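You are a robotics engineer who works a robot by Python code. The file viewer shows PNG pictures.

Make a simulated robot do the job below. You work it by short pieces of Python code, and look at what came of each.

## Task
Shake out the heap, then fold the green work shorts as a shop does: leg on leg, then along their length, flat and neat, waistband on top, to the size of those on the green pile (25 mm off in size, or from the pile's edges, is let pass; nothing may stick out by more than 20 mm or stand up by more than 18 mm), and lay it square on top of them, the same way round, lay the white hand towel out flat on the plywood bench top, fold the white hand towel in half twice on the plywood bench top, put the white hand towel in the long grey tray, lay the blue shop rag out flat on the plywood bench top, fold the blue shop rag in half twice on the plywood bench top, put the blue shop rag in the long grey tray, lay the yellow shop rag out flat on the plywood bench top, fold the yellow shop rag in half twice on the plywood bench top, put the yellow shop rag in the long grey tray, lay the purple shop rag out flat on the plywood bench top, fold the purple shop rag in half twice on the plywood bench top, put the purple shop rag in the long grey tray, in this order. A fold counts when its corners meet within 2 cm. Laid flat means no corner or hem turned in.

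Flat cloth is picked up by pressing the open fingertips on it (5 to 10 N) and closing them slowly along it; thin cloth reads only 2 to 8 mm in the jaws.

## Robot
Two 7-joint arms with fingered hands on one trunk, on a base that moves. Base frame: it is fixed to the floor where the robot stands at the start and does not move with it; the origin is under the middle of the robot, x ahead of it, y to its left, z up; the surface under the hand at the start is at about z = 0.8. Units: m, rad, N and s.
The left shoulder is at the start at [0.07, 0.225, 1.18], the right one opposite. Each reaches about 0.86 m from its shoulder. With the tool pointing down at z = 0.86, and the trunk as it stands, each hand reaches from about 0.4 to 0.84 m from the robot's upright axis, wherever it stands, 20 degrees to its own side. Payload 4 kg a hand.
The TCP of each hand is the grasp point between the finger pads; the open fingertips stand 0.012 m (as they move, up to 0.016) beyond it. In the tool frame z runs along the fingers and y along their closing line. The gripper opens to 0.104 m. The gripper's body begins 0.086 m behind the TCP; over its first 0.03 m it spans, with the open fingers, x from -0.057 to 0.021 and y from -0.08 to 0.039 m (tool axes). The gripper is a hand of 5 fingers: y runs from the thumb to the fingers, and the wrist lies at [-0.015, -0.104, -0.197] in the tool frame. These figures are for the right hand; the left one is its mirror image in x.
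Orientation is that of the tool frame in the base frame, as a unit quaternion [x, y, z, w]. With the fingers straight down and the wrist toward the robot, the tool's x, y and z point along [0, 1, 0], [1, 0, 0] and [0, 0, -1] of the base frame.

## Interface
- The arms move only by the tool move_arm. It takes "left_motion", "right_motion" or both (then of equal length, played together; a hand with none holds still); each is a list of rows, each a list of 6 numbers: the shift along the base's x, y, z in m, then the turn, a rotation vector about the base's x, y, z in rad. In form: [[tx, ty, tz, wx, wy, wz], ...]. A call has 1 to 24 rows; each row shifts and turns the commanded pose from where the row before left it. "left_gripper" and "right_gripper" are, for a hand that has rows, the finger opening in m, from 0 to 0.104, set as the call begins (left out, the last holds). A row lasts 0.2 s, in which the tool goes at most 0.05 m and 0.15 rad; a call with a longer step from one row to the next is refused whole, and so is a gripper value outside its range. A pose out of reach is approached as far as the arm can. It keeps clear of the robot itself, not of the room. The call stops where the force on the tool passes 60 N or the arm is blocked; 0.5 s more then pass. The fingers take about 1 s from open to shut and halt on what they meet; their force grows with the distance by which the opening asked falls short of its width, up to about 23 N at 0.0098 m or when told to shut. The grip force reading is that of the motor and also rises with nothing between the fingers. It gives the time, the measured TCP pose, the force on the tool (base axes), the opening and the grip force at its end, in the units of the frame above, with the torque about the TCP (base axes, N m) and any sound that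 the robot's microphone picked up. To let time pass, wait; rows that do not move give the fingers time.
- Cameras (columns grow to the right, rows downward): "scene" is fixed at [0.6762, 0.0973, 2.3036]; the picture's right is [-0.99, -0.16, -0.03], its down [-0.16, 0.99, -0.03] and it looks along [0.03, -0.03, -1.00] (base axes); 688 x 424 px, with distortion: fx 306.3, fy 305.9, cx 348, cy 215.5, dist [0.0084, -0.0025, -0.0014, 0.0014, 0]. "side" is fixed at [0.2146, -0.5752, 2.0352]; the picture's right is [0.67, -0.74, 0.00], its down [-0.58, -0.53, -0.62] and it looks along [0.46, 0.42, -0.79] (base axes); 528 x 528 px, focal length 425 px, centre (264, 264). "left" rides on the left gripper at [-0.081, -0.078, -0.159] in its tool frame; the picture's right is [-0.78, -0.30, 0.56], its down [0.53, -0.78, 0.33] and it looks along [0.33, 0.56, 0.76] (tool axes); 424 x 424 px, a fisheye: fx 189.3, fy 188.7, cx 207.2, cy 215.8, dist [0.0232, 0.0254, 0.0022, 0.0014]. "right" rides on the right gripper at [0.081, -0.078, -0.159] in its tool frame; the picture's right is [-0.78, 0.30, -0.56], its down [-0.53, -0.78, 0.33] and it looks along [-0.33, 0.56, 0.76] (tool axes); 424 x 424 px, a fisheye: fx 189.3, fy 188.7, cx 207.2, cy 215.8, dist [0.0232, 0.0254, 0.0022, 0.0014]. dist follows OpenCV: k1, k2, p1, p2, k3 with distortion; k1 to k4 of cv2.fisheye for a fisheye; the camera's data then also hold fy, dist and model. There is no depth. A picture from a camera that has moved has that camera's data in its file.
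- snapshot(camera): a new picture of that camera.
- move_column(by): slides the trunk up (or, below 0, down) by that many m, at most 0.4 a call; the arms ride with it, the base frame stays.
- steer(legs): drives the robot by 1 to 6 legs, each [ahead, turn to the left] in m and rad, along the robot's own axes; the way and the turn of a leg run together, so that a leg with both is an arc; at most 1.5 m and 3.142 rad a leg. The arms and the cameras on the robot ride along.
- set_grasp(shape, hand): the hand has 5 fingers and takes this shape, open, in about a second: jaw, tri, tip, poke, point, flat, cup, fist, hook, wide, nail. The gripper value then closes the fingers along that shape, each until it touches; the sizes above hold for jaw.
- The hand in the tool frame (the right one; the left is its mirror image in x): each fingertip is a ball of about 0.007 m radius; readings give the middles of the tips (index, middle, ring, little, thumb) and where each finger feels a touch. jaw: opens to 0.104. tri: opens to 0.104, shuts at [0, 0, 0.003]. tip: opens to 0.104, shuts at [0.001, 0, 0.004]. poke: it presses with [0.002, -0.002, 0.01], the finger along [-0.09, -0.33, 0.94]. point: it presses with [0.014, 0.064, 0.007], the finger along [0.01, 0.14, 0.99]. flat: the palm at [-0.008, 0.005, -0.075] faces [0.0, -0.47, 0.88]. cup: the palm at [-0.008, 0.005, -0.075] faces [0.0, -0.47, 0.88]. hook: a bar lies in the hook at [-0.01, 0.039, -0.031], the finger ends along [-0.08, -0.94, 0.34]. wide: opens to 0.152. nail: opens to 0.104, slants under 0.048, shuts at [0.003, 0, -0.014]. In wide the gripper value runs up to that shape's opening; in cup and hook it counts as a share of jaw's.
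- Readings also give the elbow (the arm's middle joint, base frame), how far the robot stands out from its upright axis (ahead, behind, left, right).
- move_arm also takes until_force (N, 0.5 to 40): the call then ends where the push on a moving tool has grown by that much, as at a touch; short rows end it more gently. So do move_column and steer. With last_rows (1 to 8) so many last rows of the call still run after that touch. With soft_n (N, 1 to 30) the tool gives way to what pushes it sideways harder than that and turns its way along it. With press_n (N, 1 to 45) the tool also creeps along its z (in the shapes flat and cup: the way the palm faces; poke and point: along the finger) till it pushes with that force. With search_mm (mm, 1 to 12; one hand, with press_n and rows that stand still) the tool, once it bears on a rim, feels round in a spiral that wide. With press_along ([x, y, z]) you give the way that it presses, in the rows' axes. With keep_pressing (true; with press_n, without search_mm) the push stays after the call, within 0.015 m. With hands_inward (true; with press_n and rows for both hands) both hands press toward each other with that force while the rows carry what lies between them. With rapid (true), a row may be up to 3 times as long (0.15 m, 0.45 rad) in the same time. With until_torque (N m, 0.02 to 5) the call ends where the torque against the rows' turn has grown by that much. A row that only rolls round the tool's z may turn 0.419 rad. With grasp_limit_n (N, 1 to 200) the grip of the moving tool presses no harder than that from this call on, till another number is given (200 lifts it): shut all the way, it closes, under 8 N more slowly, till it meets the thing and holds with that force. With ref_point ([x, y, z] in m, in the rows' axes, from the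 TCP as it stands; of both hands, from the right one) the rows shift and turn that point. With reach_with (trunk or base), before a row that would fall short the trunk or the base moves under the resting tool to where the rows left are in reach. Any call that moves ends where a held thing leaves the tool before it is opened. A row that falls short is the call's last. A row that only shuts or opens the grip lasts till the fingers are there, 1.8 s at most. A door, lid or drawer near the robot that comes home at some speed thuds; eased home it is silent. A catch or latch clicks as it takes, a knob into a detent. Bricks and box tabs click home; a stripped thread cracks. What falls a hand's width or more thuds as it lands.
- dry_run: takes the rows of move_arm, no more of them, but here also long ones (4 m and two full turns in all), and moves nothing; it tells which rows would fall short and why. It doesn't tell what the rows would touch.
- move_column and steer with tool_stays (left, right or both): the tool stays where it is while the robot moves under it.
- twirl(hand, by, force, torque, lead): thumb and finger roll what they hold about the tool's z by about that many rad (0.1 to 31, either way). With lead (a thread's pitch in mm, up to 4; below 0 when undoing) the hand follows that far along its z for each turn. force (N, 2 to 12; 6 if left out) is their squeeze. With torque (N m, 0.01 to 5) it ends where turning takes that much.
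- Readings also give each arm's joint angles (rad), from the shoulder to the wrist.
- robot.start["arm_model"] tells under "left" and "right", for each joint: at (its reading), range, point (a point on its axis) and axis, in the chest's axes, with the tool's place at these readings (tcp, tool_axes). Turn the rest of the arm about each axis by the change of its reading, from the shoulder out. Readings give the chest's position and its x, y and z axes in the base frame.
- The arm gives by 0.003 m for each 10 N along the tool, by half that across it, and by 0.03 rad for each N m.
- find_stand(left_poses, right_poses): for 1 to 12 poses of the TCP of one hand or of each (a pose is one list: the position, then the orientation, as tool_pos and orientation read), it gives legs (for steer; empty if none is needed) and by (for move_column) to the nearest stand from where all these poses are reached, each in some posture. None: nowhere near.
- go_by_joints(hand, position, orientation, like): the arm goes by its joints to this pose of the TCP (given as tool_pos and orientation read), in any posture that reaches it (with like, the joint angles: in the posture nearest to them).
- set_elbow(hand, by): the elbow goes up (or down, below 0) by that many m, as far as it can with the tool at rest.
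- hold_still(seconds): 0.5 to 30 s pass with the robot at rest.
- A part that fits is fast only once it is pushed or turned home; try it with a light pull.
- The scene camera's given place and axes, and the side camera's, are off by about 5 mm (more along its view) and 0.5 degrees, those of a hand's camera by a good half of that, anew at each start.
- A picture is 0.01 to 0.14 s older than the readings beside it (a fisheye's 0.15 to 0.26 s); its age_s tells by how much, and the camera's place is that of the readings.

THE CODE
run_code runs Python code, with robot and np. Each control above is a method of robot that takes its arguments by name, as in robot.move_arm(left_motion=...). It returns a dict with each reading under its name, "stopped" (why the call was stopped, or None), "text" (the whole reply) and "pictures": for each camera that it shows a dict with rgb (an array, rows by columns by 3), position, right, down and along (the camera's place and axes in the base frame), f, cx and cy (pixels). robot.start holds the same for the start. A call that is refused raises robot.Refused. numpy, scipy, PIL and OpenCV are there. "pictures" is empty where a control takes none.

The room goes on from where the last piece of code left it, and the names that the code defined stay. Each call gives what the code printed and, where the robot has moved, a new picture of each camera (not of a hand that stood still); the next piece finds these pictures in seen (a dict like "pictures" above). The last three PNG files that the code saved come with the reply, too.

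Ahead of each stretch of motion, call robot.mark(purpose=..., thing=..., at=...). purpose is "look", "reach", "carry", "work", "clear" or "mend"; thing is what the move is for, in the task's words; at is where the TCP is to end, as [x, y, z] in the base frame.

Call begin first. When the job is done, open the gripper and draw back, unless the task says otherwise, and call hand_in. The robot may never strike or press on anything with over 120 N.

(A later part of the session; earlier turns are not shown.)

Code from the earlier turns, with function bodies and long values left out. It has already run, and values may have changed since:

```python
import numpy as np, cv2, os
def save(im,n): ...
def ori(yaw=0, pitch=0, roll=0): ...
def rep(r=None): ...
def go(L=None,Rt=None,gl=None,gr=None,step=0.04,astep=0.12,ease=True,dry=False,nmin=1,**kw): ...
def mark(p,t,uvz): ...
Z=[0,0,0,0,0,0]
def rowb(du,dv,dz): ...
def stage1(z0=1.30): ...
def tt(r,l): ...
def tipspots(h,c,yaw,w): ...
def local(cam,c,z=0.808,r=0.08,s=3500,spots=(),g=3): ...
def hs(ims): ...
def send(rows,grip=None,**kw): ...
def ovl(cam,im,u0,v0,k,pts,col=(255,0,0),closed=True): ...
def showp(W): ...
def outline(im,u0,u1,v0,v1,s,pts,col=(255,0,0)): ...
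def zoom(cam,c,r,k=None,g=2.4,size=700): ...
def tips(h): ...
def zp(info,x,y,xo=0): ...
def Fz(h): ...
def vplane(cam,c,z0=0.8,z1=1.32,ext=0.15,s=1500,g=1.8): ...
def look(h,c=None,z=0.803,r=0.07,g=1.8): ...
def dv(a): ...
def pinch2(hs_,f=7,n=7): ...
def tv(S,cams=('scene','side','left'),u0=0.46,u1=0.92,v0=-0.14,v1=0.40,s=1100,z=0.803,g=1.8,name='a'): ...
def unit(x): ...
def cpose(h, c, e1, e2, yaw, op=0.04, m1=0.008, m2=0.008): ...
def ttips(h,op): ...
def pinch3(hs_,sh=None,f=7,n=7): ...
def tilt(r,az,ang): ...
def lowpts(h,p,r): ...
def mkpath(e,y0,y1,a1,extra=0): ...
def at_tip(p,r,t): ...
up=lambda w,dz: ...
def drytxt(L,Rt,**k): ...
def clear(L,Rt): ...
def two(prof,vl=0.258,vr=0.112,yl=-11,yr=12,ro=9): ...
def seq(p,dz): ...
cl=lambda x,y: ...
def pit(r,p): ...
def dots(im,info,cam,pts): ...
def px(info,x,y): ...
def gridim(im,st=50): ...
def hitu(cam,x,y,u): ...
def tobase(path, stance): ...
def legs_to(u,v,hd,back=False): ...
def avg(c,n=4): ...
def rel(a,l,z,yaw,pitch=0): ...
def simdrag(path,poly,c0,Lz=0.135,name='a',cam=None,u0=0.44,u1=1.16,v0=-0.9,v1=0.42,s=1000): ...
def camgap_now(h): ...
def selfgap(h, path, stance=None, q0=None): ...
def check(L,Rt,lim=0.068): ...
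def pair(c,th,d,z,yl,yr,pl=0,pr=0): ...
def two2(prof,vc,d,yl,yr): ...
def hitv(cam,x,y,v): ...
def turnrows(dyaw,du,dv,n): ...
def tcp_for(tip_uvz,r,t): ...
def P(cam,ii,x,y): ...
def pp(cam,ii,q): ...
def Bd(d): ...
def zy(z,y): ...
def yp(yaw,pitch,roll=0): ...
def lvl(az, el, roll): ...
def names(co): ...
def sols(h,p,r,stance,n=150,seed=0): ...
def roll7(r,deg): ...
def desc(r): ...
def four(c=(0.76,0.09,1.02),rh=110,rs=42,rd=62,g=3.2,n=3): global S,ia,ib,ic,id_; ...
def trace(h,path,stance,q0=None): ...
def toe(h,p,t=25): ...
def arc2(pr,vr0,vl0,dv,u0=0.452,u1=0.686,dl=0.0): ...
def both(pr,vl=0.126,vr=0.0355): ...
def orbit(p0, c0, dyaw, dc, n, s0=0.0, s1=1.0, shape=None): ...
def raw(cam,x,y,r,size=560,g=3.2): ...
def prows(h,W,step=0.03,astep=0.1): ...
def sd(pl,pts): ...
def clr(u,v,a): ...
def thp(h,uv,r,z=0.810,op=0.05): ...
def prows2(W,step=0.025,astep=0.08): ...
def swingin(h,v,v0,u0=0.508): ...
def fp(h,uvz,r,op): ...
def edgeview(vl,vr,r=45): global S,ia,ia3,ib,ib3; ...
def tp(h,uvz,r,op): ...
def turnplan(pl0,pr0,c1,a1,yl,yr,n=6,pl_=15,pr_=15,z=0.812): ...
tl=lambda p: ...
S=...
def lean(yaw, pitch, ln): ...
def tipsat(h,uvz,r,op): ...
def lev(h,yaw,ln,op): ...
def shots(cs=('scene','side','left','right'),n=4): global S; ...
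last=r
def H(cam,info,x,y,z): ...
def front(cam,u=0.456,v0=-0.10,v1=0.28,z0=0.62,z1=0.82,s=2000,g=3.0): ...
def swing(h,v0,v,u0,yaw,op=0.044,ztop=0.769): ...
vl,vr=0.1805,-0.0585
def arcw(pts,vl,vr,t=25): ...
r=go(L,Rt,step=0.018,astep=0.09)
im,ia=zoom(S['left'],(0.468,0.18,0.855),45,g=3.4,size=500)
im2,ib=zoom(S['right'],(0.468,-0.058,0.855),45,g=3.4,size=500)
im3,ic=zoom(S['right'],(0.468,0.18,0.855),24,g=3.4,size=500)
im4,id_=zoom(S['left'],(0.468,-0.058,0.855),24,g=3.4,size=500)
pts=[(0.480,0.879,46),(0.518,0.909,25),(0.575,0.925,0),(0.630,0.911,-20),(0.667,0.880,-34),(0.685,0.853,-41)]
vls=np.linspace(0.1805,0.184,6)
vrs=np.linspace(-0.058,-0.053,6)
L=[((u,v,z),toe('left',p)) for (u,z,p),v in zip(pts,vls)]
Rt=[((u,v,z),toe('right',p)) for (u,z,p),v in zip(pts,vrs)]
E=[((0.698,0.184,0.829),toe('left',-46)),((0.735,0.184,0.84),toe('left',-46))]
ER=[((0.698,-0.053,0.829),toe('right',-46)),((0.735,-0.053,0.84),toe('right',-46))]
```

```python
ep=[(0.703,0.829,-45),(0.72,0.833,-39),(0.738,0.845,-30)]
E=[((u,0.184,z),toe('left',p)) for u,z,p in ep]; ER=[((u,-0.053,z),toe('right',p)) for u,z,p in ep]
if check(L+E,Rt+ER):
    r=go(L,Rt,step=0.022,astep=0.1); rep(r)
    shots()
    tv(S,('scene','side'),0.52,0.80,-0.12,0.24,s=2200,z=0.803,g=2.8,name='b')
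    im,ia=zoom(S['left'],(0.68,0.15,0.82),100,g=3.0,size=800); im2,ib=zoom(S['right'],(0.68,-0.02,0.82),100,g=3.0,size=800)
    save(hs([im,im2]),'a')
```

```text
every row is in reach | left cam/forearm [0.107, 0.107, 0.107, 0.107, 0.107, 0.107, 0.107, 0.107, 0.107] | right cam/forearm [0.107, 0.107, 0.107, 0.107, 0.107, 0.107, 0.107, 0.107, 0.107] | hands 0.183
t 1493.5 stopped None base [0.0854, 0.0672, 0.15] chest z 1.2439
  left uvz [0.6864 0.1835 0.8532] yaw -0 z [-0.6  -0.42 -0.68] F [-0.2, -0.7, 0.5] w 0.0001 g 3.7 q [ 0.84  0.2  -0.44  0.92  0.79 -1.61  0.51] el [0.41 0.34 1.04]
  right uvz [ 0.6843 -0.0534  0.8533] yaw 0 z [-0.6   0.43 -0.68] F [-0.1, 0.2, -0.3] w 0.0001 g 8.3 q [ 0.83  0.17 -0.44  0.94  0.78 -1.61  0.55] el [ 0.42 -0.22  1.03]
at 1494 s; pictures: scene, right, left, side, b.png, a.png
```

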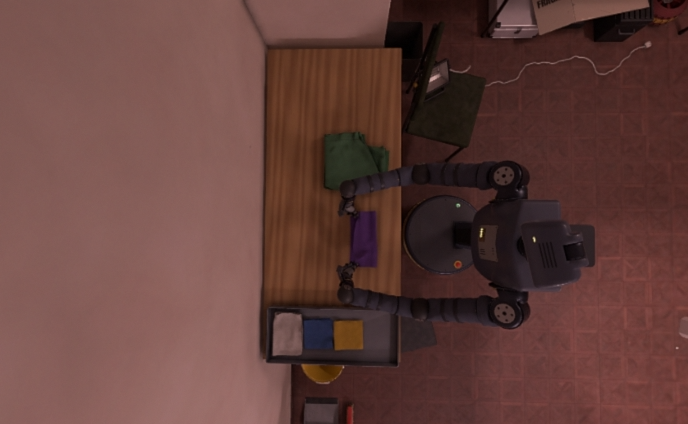

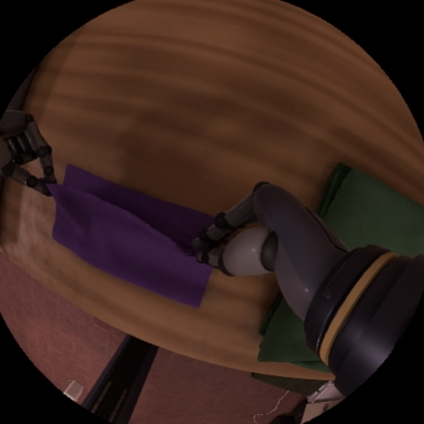

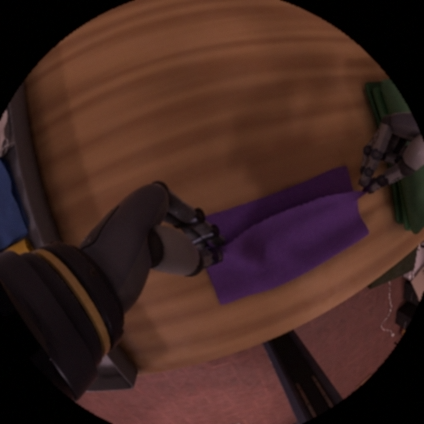

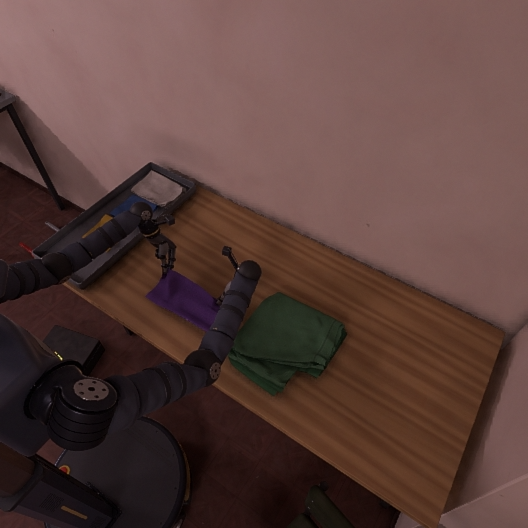

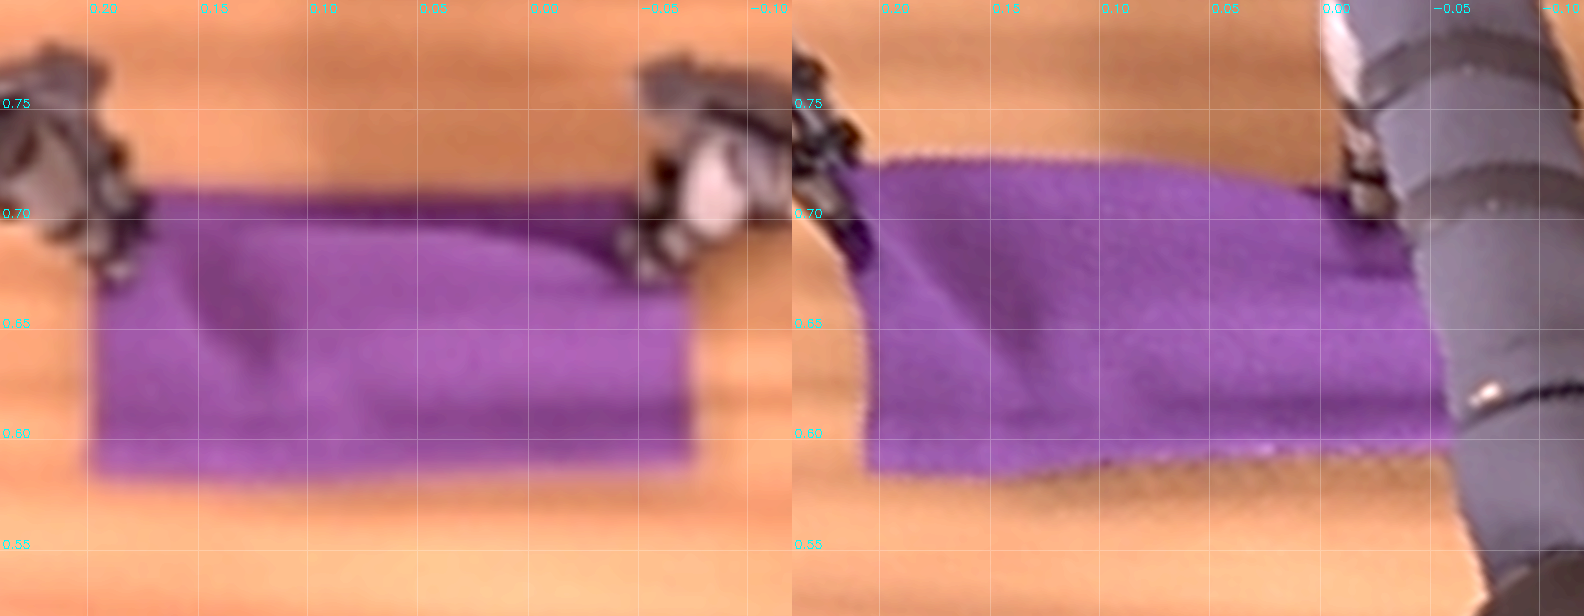

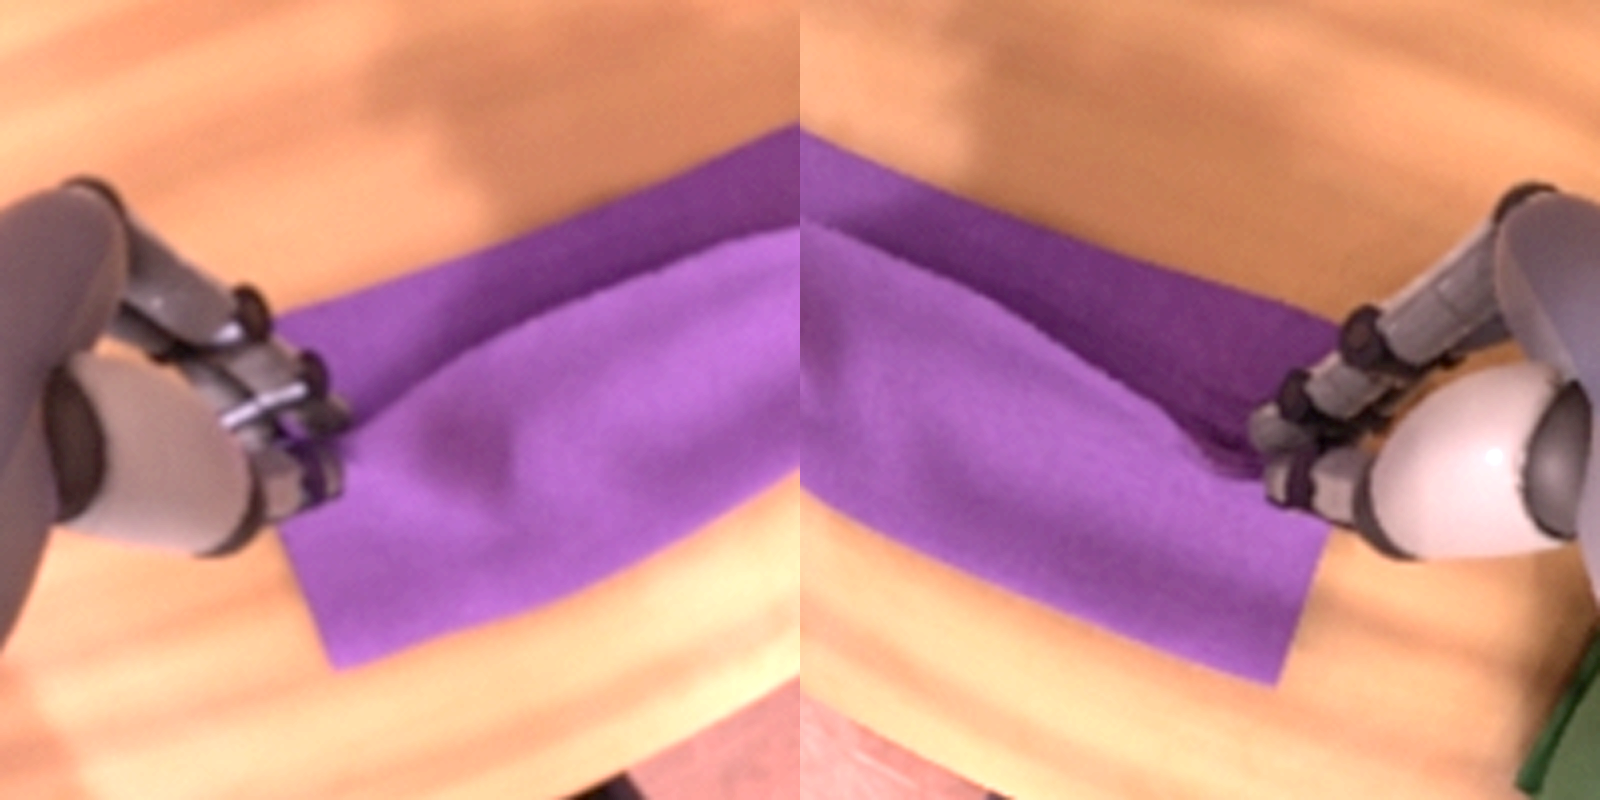

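```python
r=go([((0.699,0.184,0.829),toe('left',-45))],[((0.698,-0.053,0.829),toe('right',-45))],step=0.012,astep=0.06); rep(r)
shots()
tv(S,('scene','left','right'),0.55,0.77,-0.10,0.23,s=1900,z=0.806,g=2.8,name='b')
im,ia=zoom(S['left'],(0.68,0.15,0.82),90,g=3.0,size=800); im2,ib=zoom(S['right'],(0.68,-0.02,0.82),90,g=3.0,size=800)
save(hs([im,im2]),'a')
```

```text
t 1498.3 stopped None base [0.0854, 0.0672, 0.15] chest z 1.2438
  left uvz [0.6991 0.1835 0.829 ] yaw -1 z [-0.65 -0.42 -0.64] F [-0.2, 0.0, -0.1] w 0.0001 g 2.9 q [ 0.97  0.12 -0.45  0.56  0.79 -1.53  0.39] el [0.44 0.31 1.07]
  right uvz [ 0.6974 -0.0529  0.8291] yaw 0 z [-0.64  0.42 -0.64] F [-0.4, 0.4, 0.5] w 0.0001 g 8.1 q [ 0.95  0.1  -0.45  0.6   0.78 -1.53  0.44] el [ 0.44 -0.19  1.07]
at 1499 s; pictures: scene, right, left, side, b.png, a.png
```

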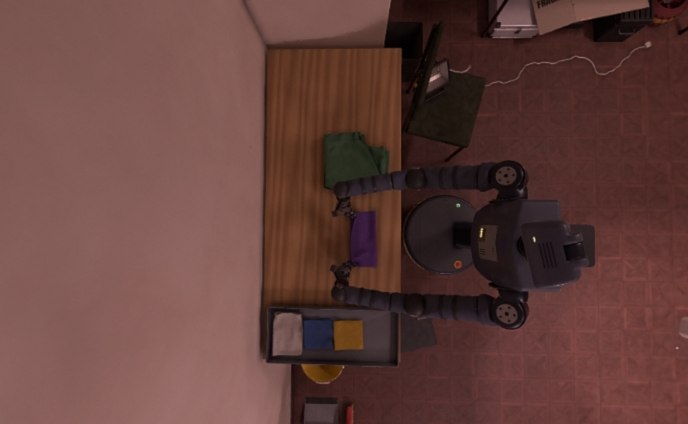

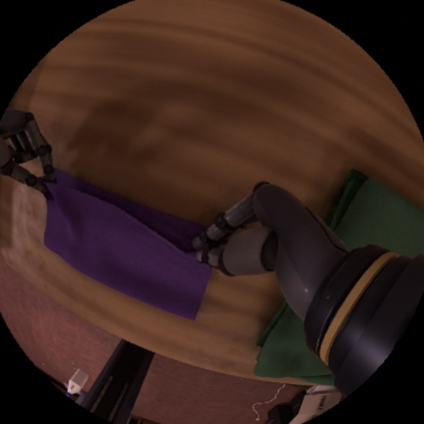

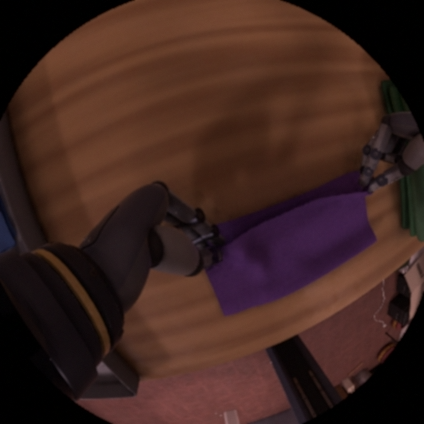

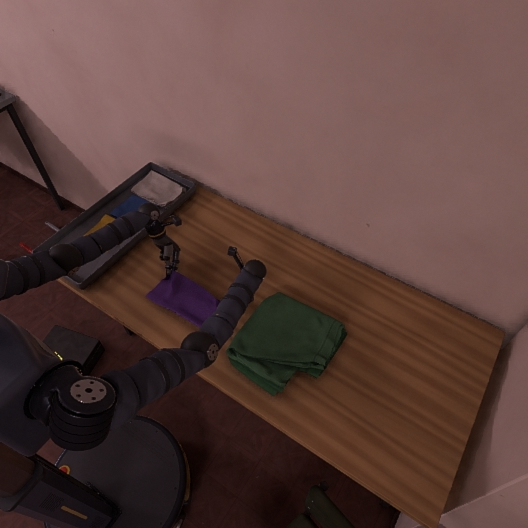

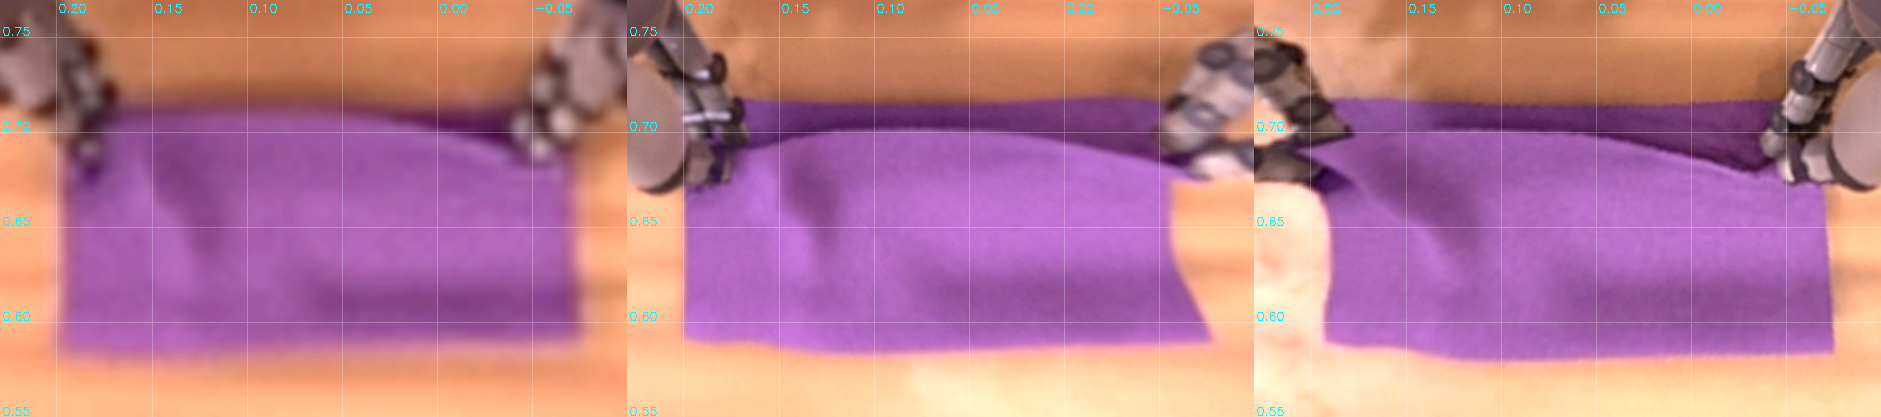

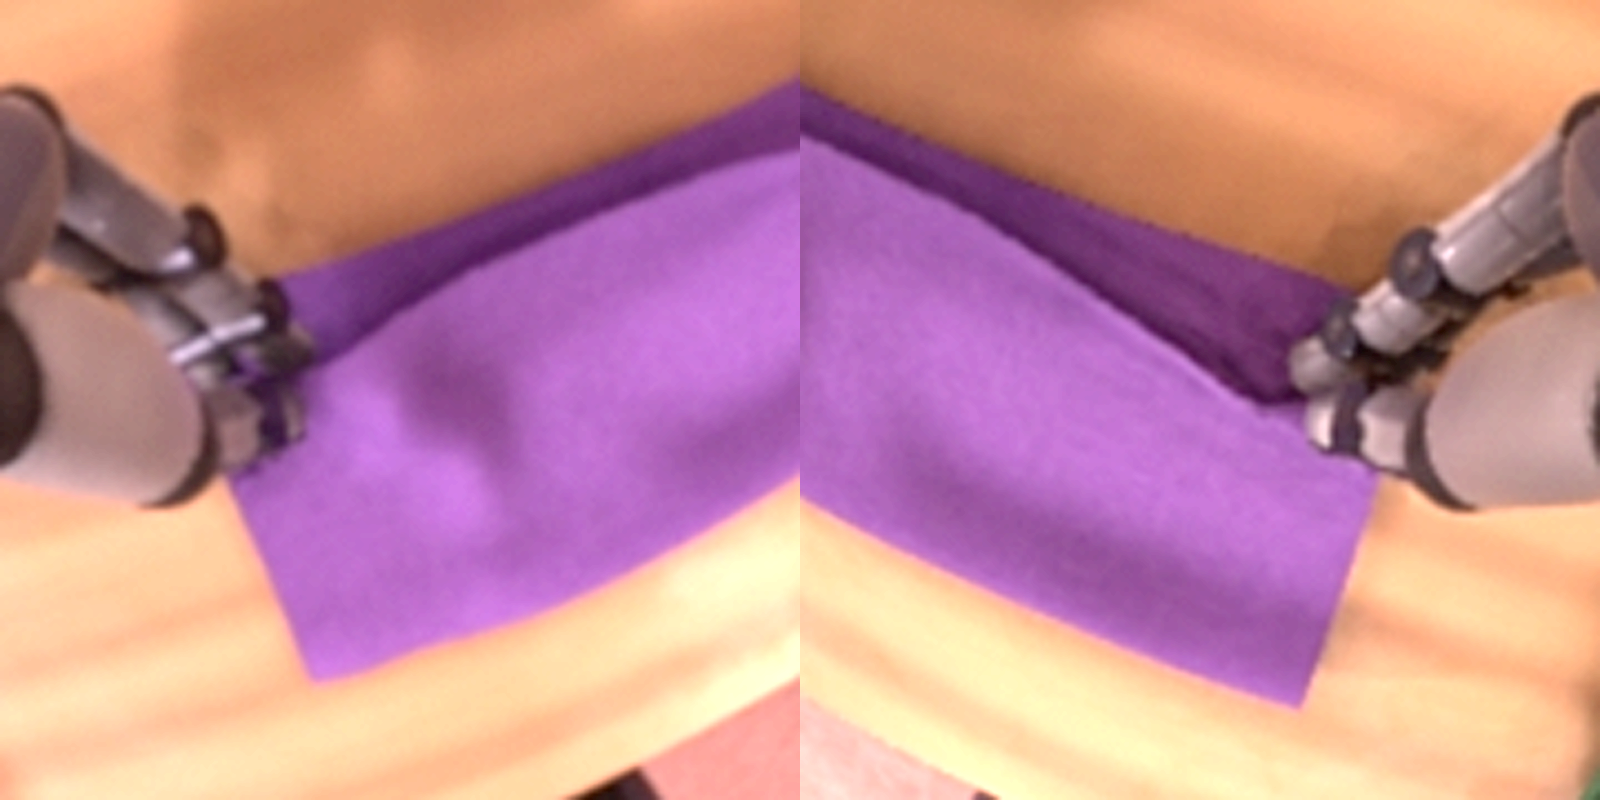

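```python
r=go([((0.700,0.184,0.828),toe('left',-45))],[((0.703,-0.053,0.828),toe('right',-45))],step=0.006)
mark('clear','purple shop rag',(0.74,0.184,0.88))
r=send({'left':[Z]*4,'right':[Z]*4},{'left':0.022,'right':0.022})
ep=[(0.72,0.833,-39),(0.738,0.845,-30),(0.74,0.88,-12)]
E=[((u,0.184,z),toe('left',p)) for u,z,p in ep]; ER=[((u,-0.053,z),toe('right',p)) for u,z,p in ep]
r=go(E,ER,step=0.016,astep=0.09); rep(r)
shots()
tv(S,('scene','left','right'),0.55,0.77,-0.10,0.23,s=1900,z=0.805,g=2.8,name='b')
im,ia=zoom(S['left'],(0.68,0.12,0.81),90,g=3.0,size=800); im2,ib=zoom(S['right'],(0.68,0.01,0.81),90,g=3.0,size=800)
save(hs([im,im2]),'a')
```

```text
t 1506.4 stopped None base [0.0854, 0.0672, 0.15] chest z 1.2437
  left uvz [0.7412 0.1841 0.8794] yaw 0 z [-0.19 -0.42 -0.89] F [-0.9, -0.8, 0.1] w 0.023 g 0.0 q [ 0.7   0.27 -0.41  1.26  0.68 -1.28  0.48] el [0.38 0.36 1.01]
  right uvz [ 0.739  -0.0517  0.8798] yaw -0 z [-0.19  0.42 -0.89] F [-0.2, 0.0, -0.5] w 0.0212 g 0.0 q [ 0.69  0.24 -0.43  1.27  0.65 -1.27  0.52] el [ 0.38 -0.24  1.  ]
at 1506 s; pictures: scene, right, left, side, b.png, a.png
```

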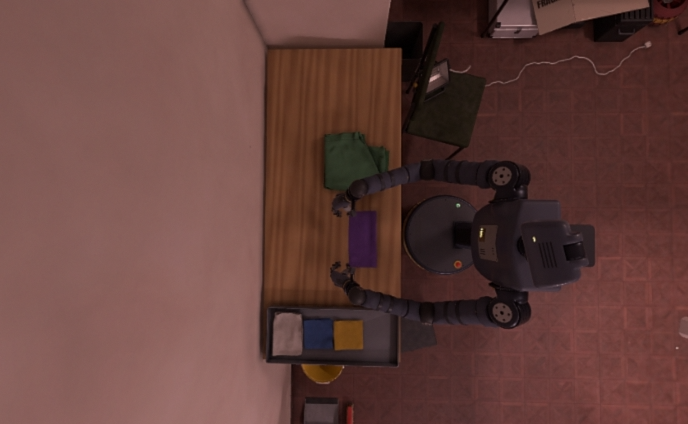

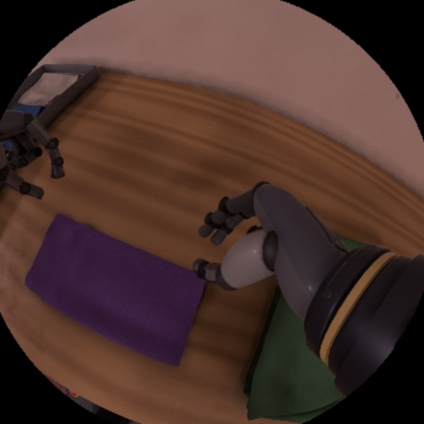

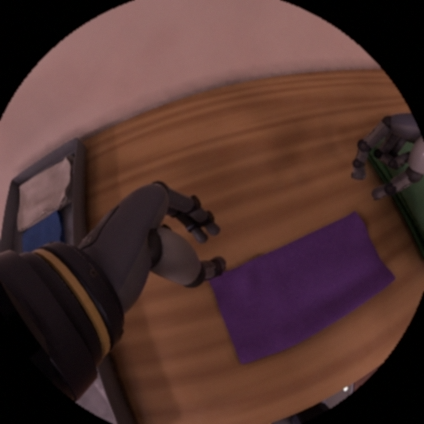

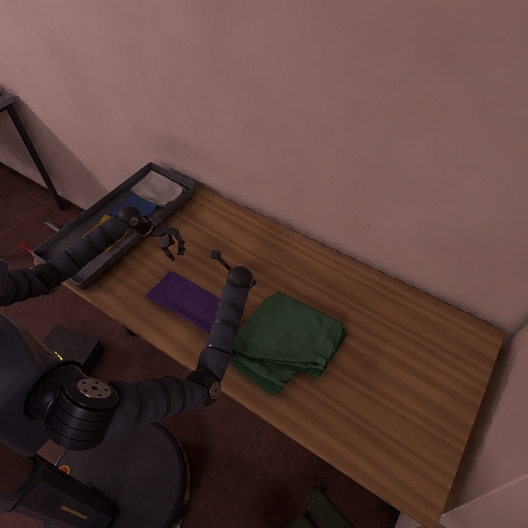

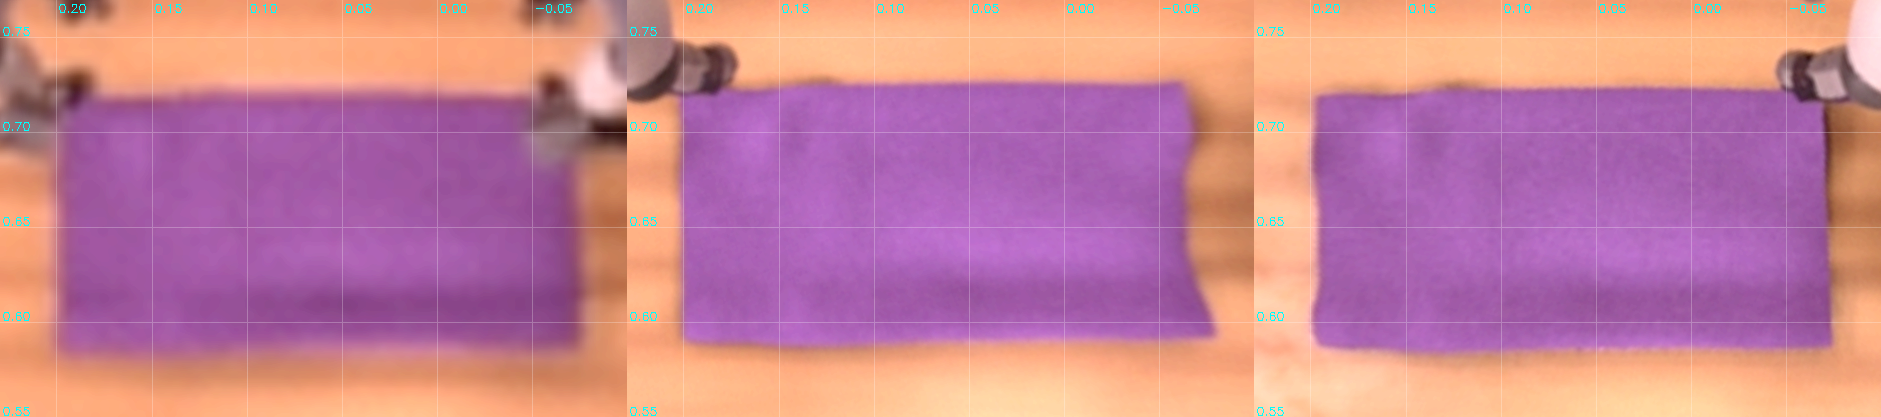

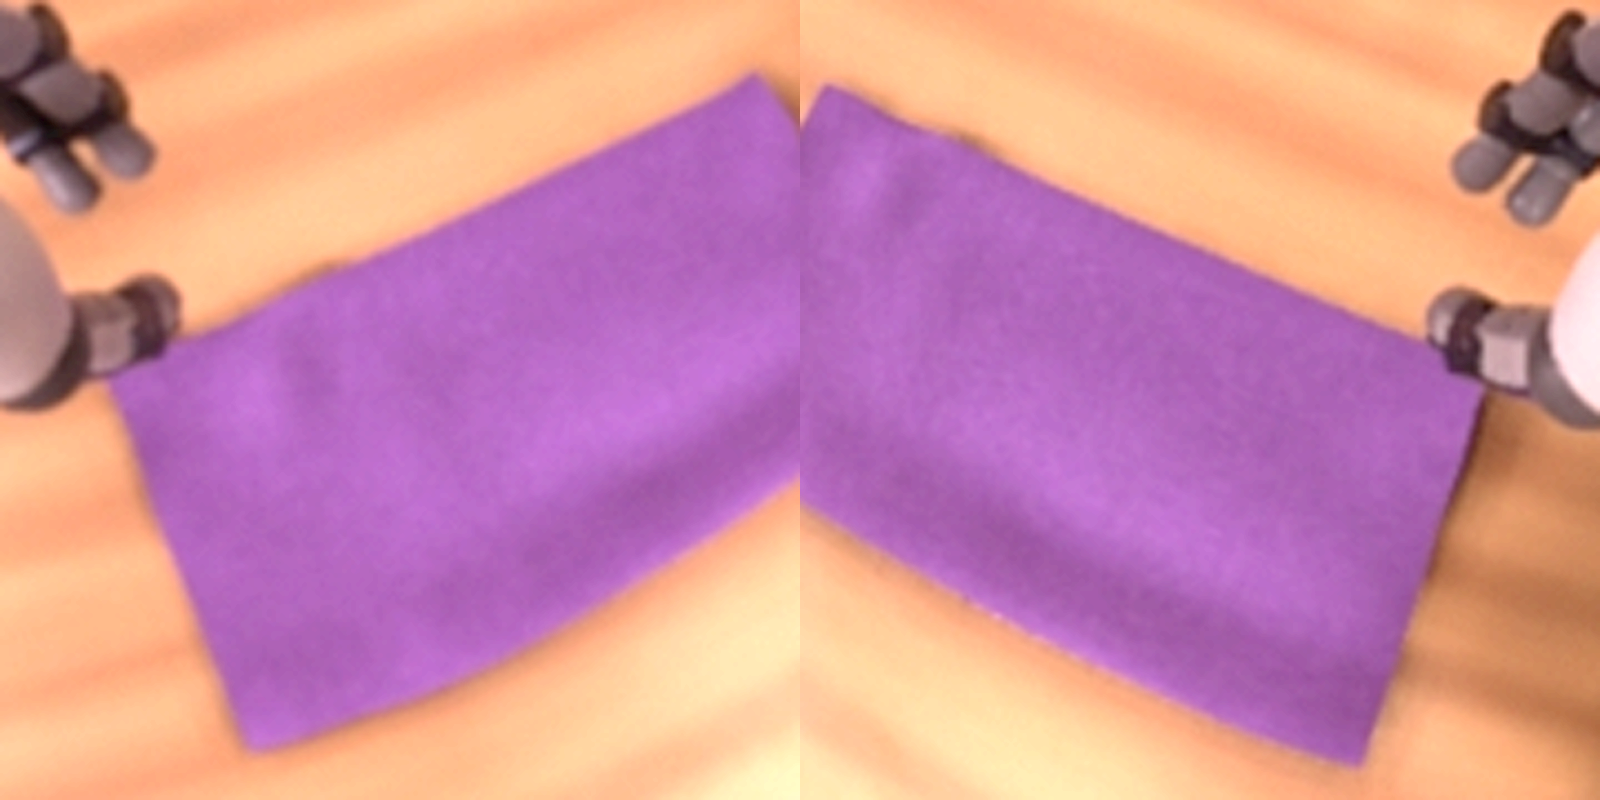

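```python
op=0.05
pl0,pr0=(0.654,0.166),(0.654,-0.036)
WL,WR=turnplan(pl0,pr0,(0.606,0.065),0,(-30,-50),(24,20))
for a,b in zip(WL,WR): print(np.round(a[0],3),np.round(b[0],3), np.round(tipsat('left',a[0],a[1],op)[2],3), np.round(tipsat('right',b[0],b[1],op)[2],3))
rl,rr=ori(-30,15),ori(24,15)
L=[((0.715,0.175,0.885),ori(-28,5)),tp('left',(*pl0,0.85),rl,op),tp('left',(*pl0,0.815),rl,op)]
Rt=[((0.715,-0.042,0.885),ori(24,5)),tp('right',(*pr0,0.85),rr,op),tp('right',(*pr0,0.815),rr,op)]
print(check(L+WL,Rt+WR))
```

```text
[0.704 0.146 0.823] [ 0.654 -0.021  0.823] [0.679 0.163 0.812] [ 0.627 -0.033  0.812]
[0.723 0.134 0.823] [ 0.626 -0.011  0.823] [0.699 0.152 0.812] [ 0.598 -0.023  0.812]
[0.736 0.117 0.823] [0.598 0.005 0.823] [0.713 0.136 0.812] [ 0.571 -0.006  0.812]
[0.742 0.095 0.823] [0.573 0.026 0.823] [0.72  0.115 0.812] [0.545 0.015 0.812]
[0.739 0.069 0.823] [0.551 0.05  0.823] [0.718 0.091 0.812] [0.523 0.039 0.812]
[0.726 0.042 0.823] [0.533 0.075 0.823] [0.707 0.065 0.812] [0.505 0.065 0.812]
every row is in reach | left cam/forearm [0.107, 0.107, 0.107, 0.107, 0.107, 0.107, 0.107, 0.107, 0.107] | right cam/forearm [0.107, 0.107, 0.107, 0.107, 0.107, 0.107, 0.107, 0.107, 0.107] | hands 0.026
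True
at 1506 s; pictures: scene, side
```

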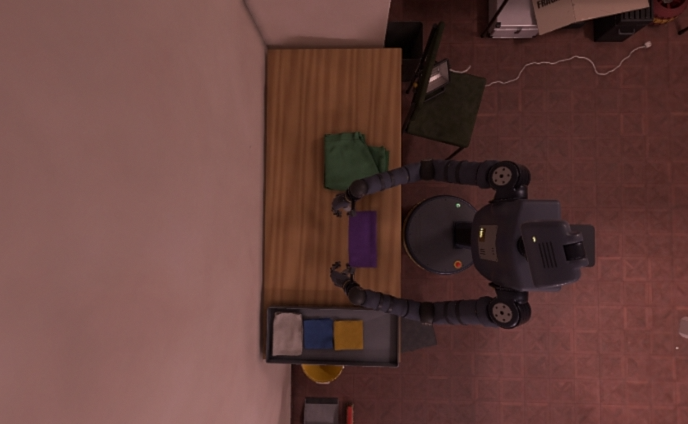

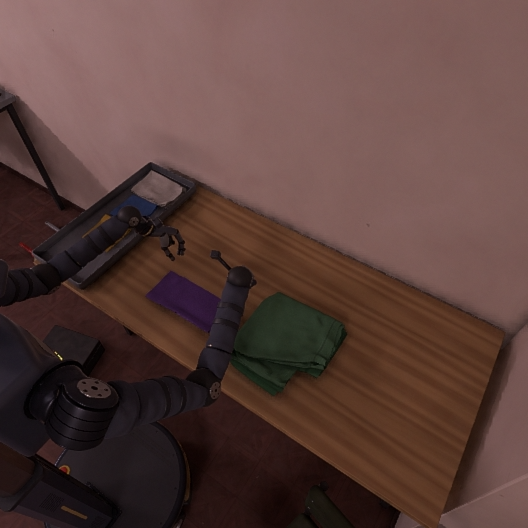

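```python
mark('reach','purple shop rag',(0.68,0.15,0.825))
r=go(L,Rt,gl=op,gr=op,step=0.025)
mark('work','purple shop rag',(0.726,0.042,0.823))
rows=prows2({'left':WL,'right':WR},step=0.016,astep=0.06); print(len(rows['left']))
r=send({h:[Z]*5+list(rows[h]) for h in rows},press_n=2.5,press_along=[0,0,-1]); rep(r)
print(np.round(tips('left')[4],4),np.round(tips('right')[4],4))
shots()
tv(S,('scene','side','right'),0.43,0.79,-0.06,0.19,s=2200,z=0.805,g=2.8,name='b')
im,ia=zoom(S['left'],(0.66,0.06,0.81),130,g=3.0,size=800); im2,ib=zoom(S['right'],(0.52,0.06,0.81),110,g=3.0,size=800)
save(hs([im,im2]),'a')
```

```text
13
t 1513.1 stopped None base [0.0854, 0.0672, 0.15] chest z 1.245
  left uvz [0.7275 0.0421 0.8214] yaw -50 z [ 0.17 -0.19 -0.97] F [-0.1, 1.9, 2.5] w 0.0501 g 0.1 q [ 0.69  0.21 -0.81  1.18  0.92 -0.71 -0.41] el [0.38 0.33 1.  ]
  right uvz [0.534  0.0733 0.8223] yaw 20 z [ 0.24  0.09 -0.97] F [0.3, -1.2, 2.1] w 0.0497 g 0.1 q [ 0.02  0.16 -0.76  1.96 -0.27 -1.04  0.5 ] el [ 0.18 -0.21  0.92]
[0.7079 0.0665 0.8102] [0.5038 0.0623 0.8111]
at 1513 s; pictures: scene, right, left, side, b.png, a.png
```

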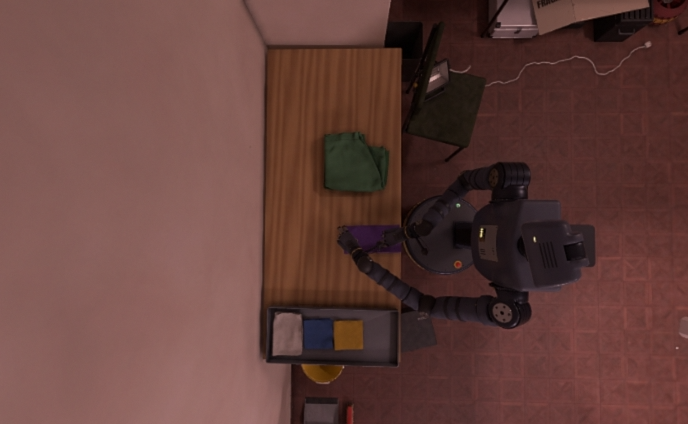

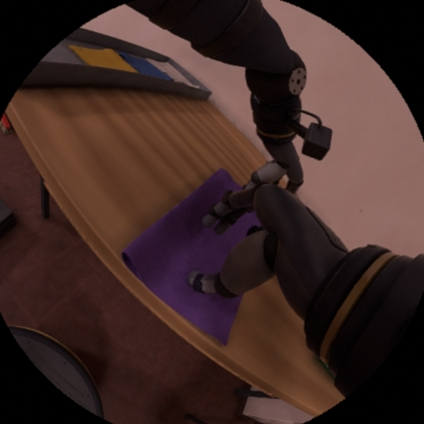

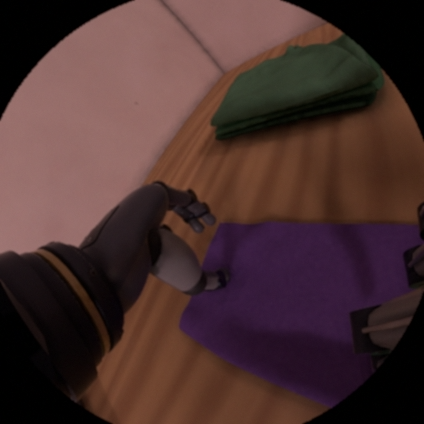

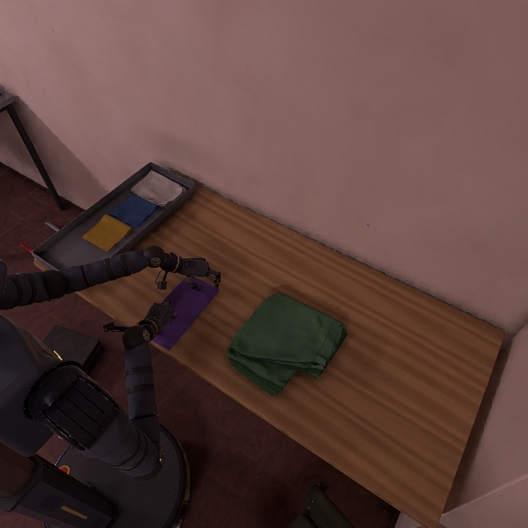

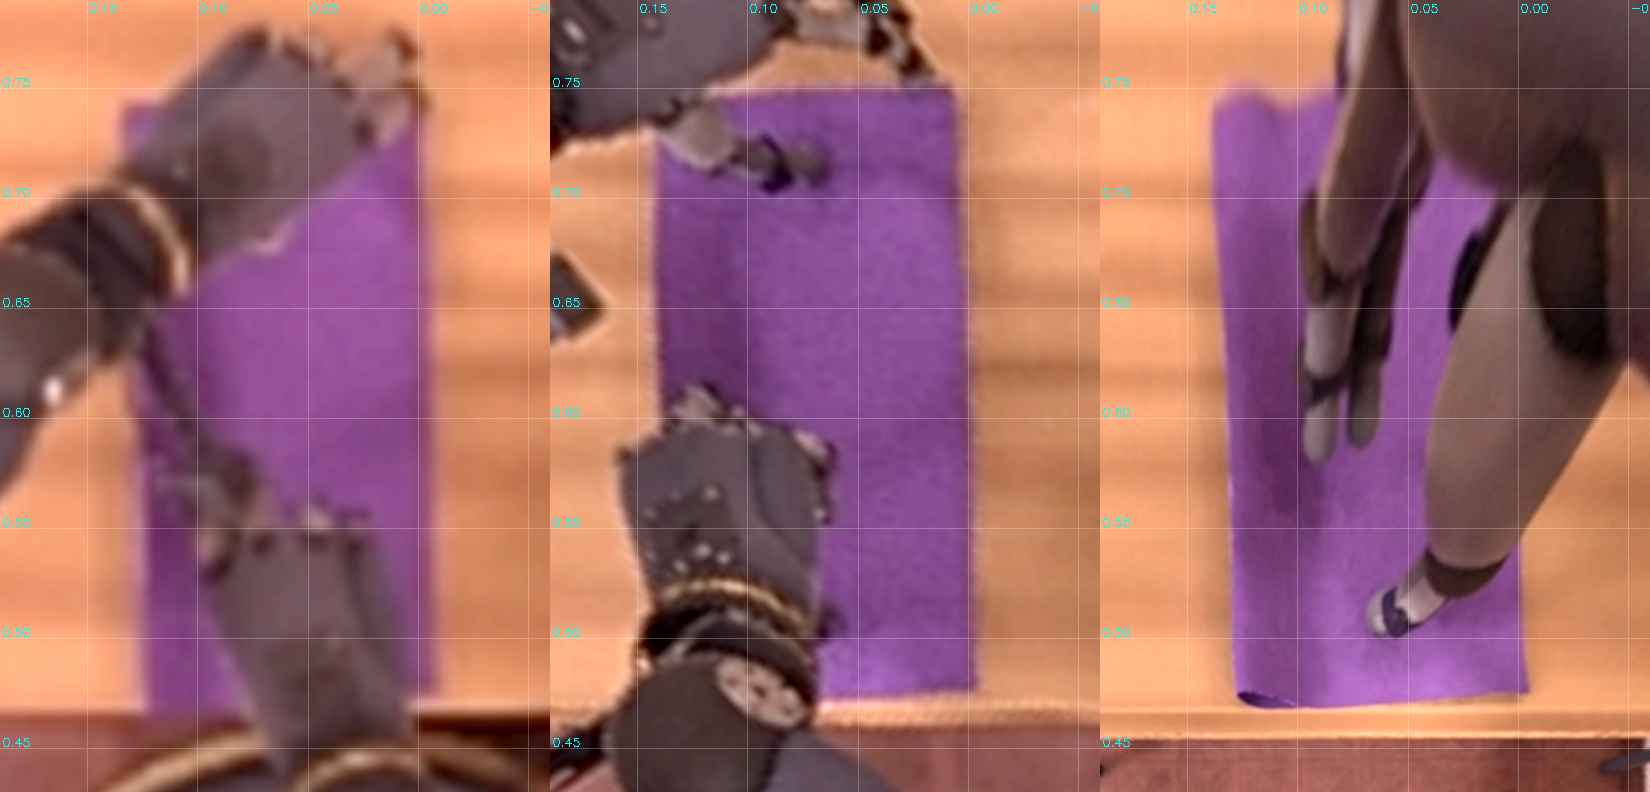

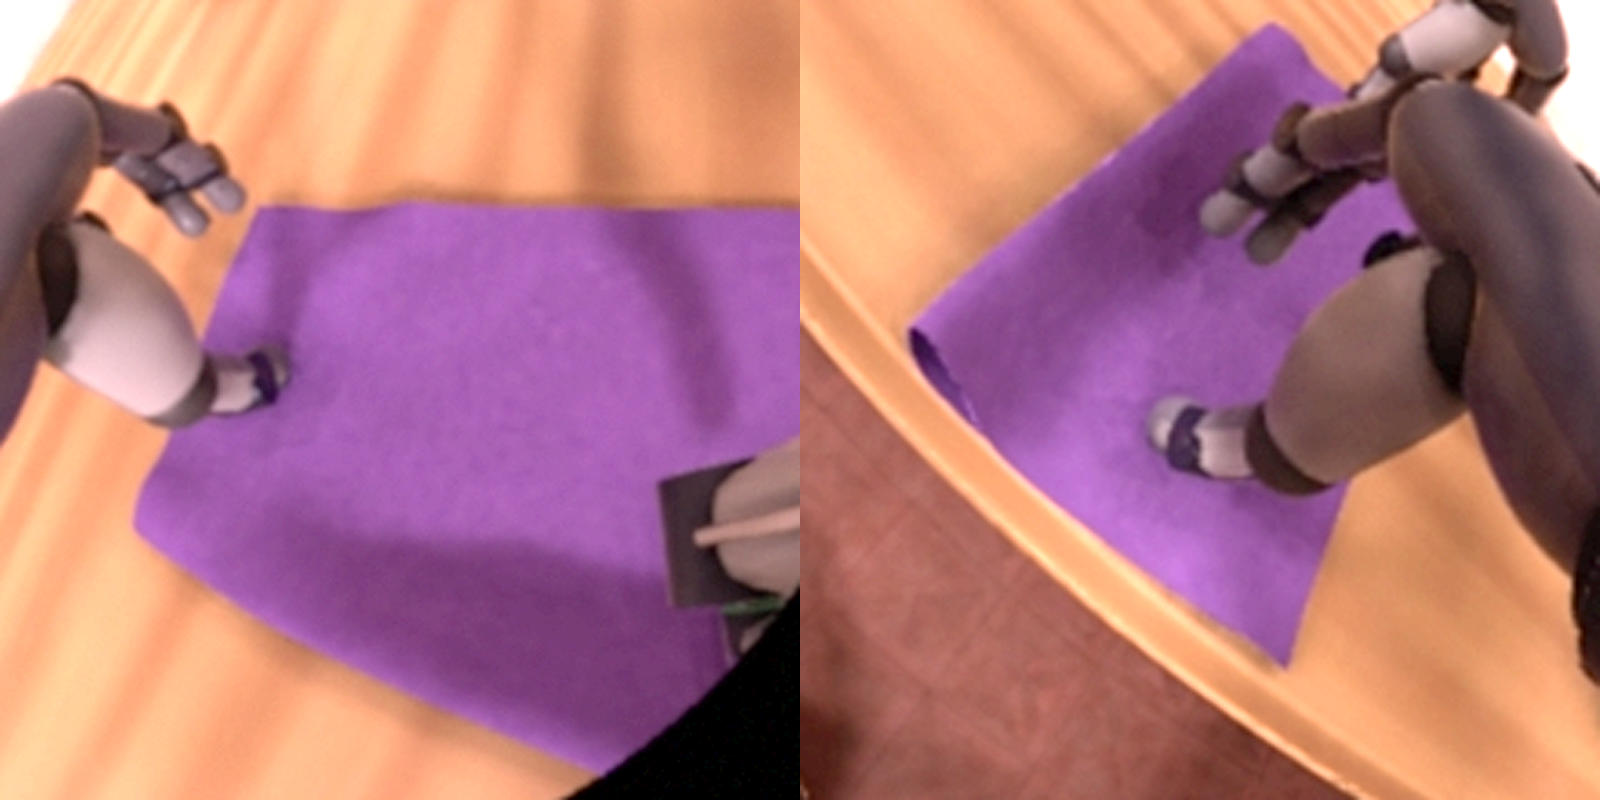

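```python
tl0,tr0=tips('left')[4],tips('right')[4]
rl=ori(-45,15); vR=0.017; oR=0.040
Rt=[tp('right',(tr0[0],tr0[1],0.833),ori(20,15),op),tp('right',(0.462,0.04,0.845),toe('right',36,22),oR),tp('right',(0.428,vR,0.82),toe('right',60),oR),tp('right',(0.432,vR,0.785),toe('right',76),oR),tp('right',(0.451,vR,0.781),toe('right',79),oR)]
L=[tp('left',(tl0[0],tl0[1],0.833),ori(-50,15),op),tp('left',(0.68,0.068,0.85),ori(-48,15),op),tp('left',(0.61,0.068,0.85),rl,op),tp('left',(0.545,0.064,0.84),rl,op),tp('left',(0.535,0.062,0.815),rl,op)]
feed=tp('left',(0.498,0.062,0.811),ori(-47,15),op)
if check(L+[feed],Rt+[Rt[-1]]):
    mark('reach','purple shop rag',(0.455,vR,0.807))
    r=go(L,Rt,gr=oR,step=0.025,astep=0.11); rep(r)
    print(np.round(tips('left')[4],4),np.round(tips('right')[[0,1,4]],4).tolist())
```

```text
every row is in reach | left cam/forearm [0.107, 0.107, 0.107, 0.107, 0.107, 0.107] | right cam/forearm [0.107, 0.107, 0.107, 0.106, 0.106, 0.107] | hands 0.028
t 1517.4 stopped None base [0.0854, 0.0672, 0.15] chest z 1.243
  left uvz [0.556  0.0412 0.8251] yaw -45 z [ 0.18 -0.18 -0.97] F [0.2, 0.9, -0.2] w 0.0506 g 0.0 q [ 0.25  0.38 -0.8   1.88  0.37 -0.87  0.1 ] el [0.25 0.39 0.94]
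  right uvz [0.4528 0.0152 0.8066] yaw -1 z [ 0.89  0.43 -0.17] F [-1.1, -0.3, 0.3] w 0.0401 g 0.1 q [ 0.05  0.47 -1.34  1.36 -2.19 -1.38  2.58] el [ 0.19 -0.3   0.94]
[0.5332 0.064  0.8134] [[0.4573, 0.0247, 0.8339], [0.4654, 0.0085, 0.833], [0.4495, 0.016, 0.7786]]
at 1517 s; pictures: scene, right, left, side
```

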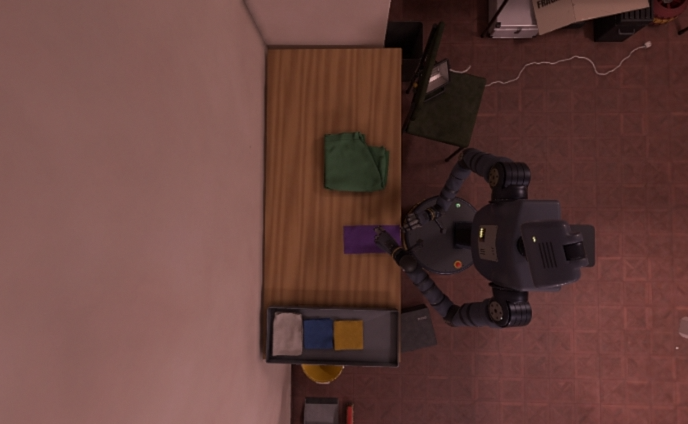

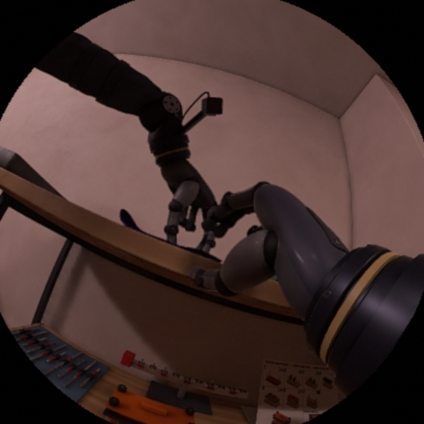

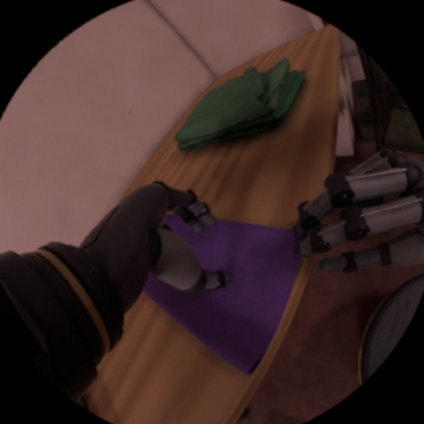

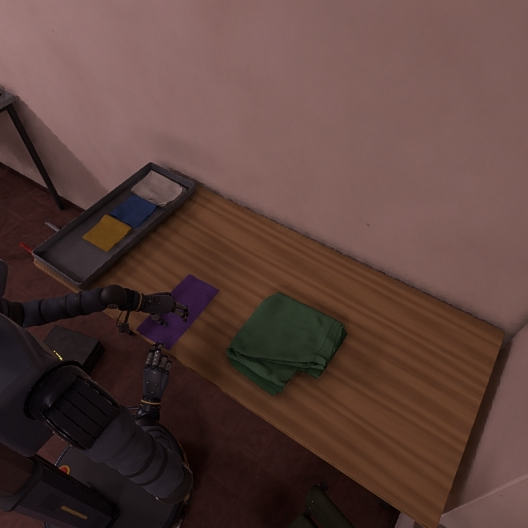

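```python
mark('work','purple shop rag',(0.52,0.04,0.822))
rows=[Z]*4+[np.r_[rowb(-0.0074,-0.0003,0)[:3],0,0,-0.006]]*5
r=send({'left':rows},press_n=2.5,press_along=[0,0,-1]); rep(r)
print(np.round(tips('left')[4],4))
shots()
im,ia=zoom(S['left'],(0.455,0.05,0.80),90,g=3.0,size=800); im2,ib=zoom(S['right'],(0.455,0.04,0.80),75,g=3.6,size=800)
save(hs([im,im2]),'a')
tv(S,('scene','side','left'),0.41,0.75,-0.06,0.19,s=2200,z=0.805,g=2.8,name='b')
```

```text
t 1519.7 stopped None base [0.0854, 0.0672, 0.15] chest z 1.243
  left uvz [0.5198 0.0408 0.8201] yaw -47 z [ 0.18 -0.18 -0.97] F [0.8, -0.1, 3.9] w 0.0493 g 0.1 q [ 0.18  0.4  -0.82  1.97  0.32 -0.87  0.11] el [0.23 0.4  0.94]
  right uvz [0.4527 0.0151 0.8066] yaw -1 z [ 0.89  0.42 -0.17] F [0.4, -0.3, 0.2] w 0.0401 g 0.1 q [ 0.05  0.47 -1.34  1.36 -2.19 -1.38  2.58] el [ 0.19 -0.3   0.94]
[0.5005 0.0616 0.8098]
at 1520 s; pictures: scene, left, side, a.png, b.png
```

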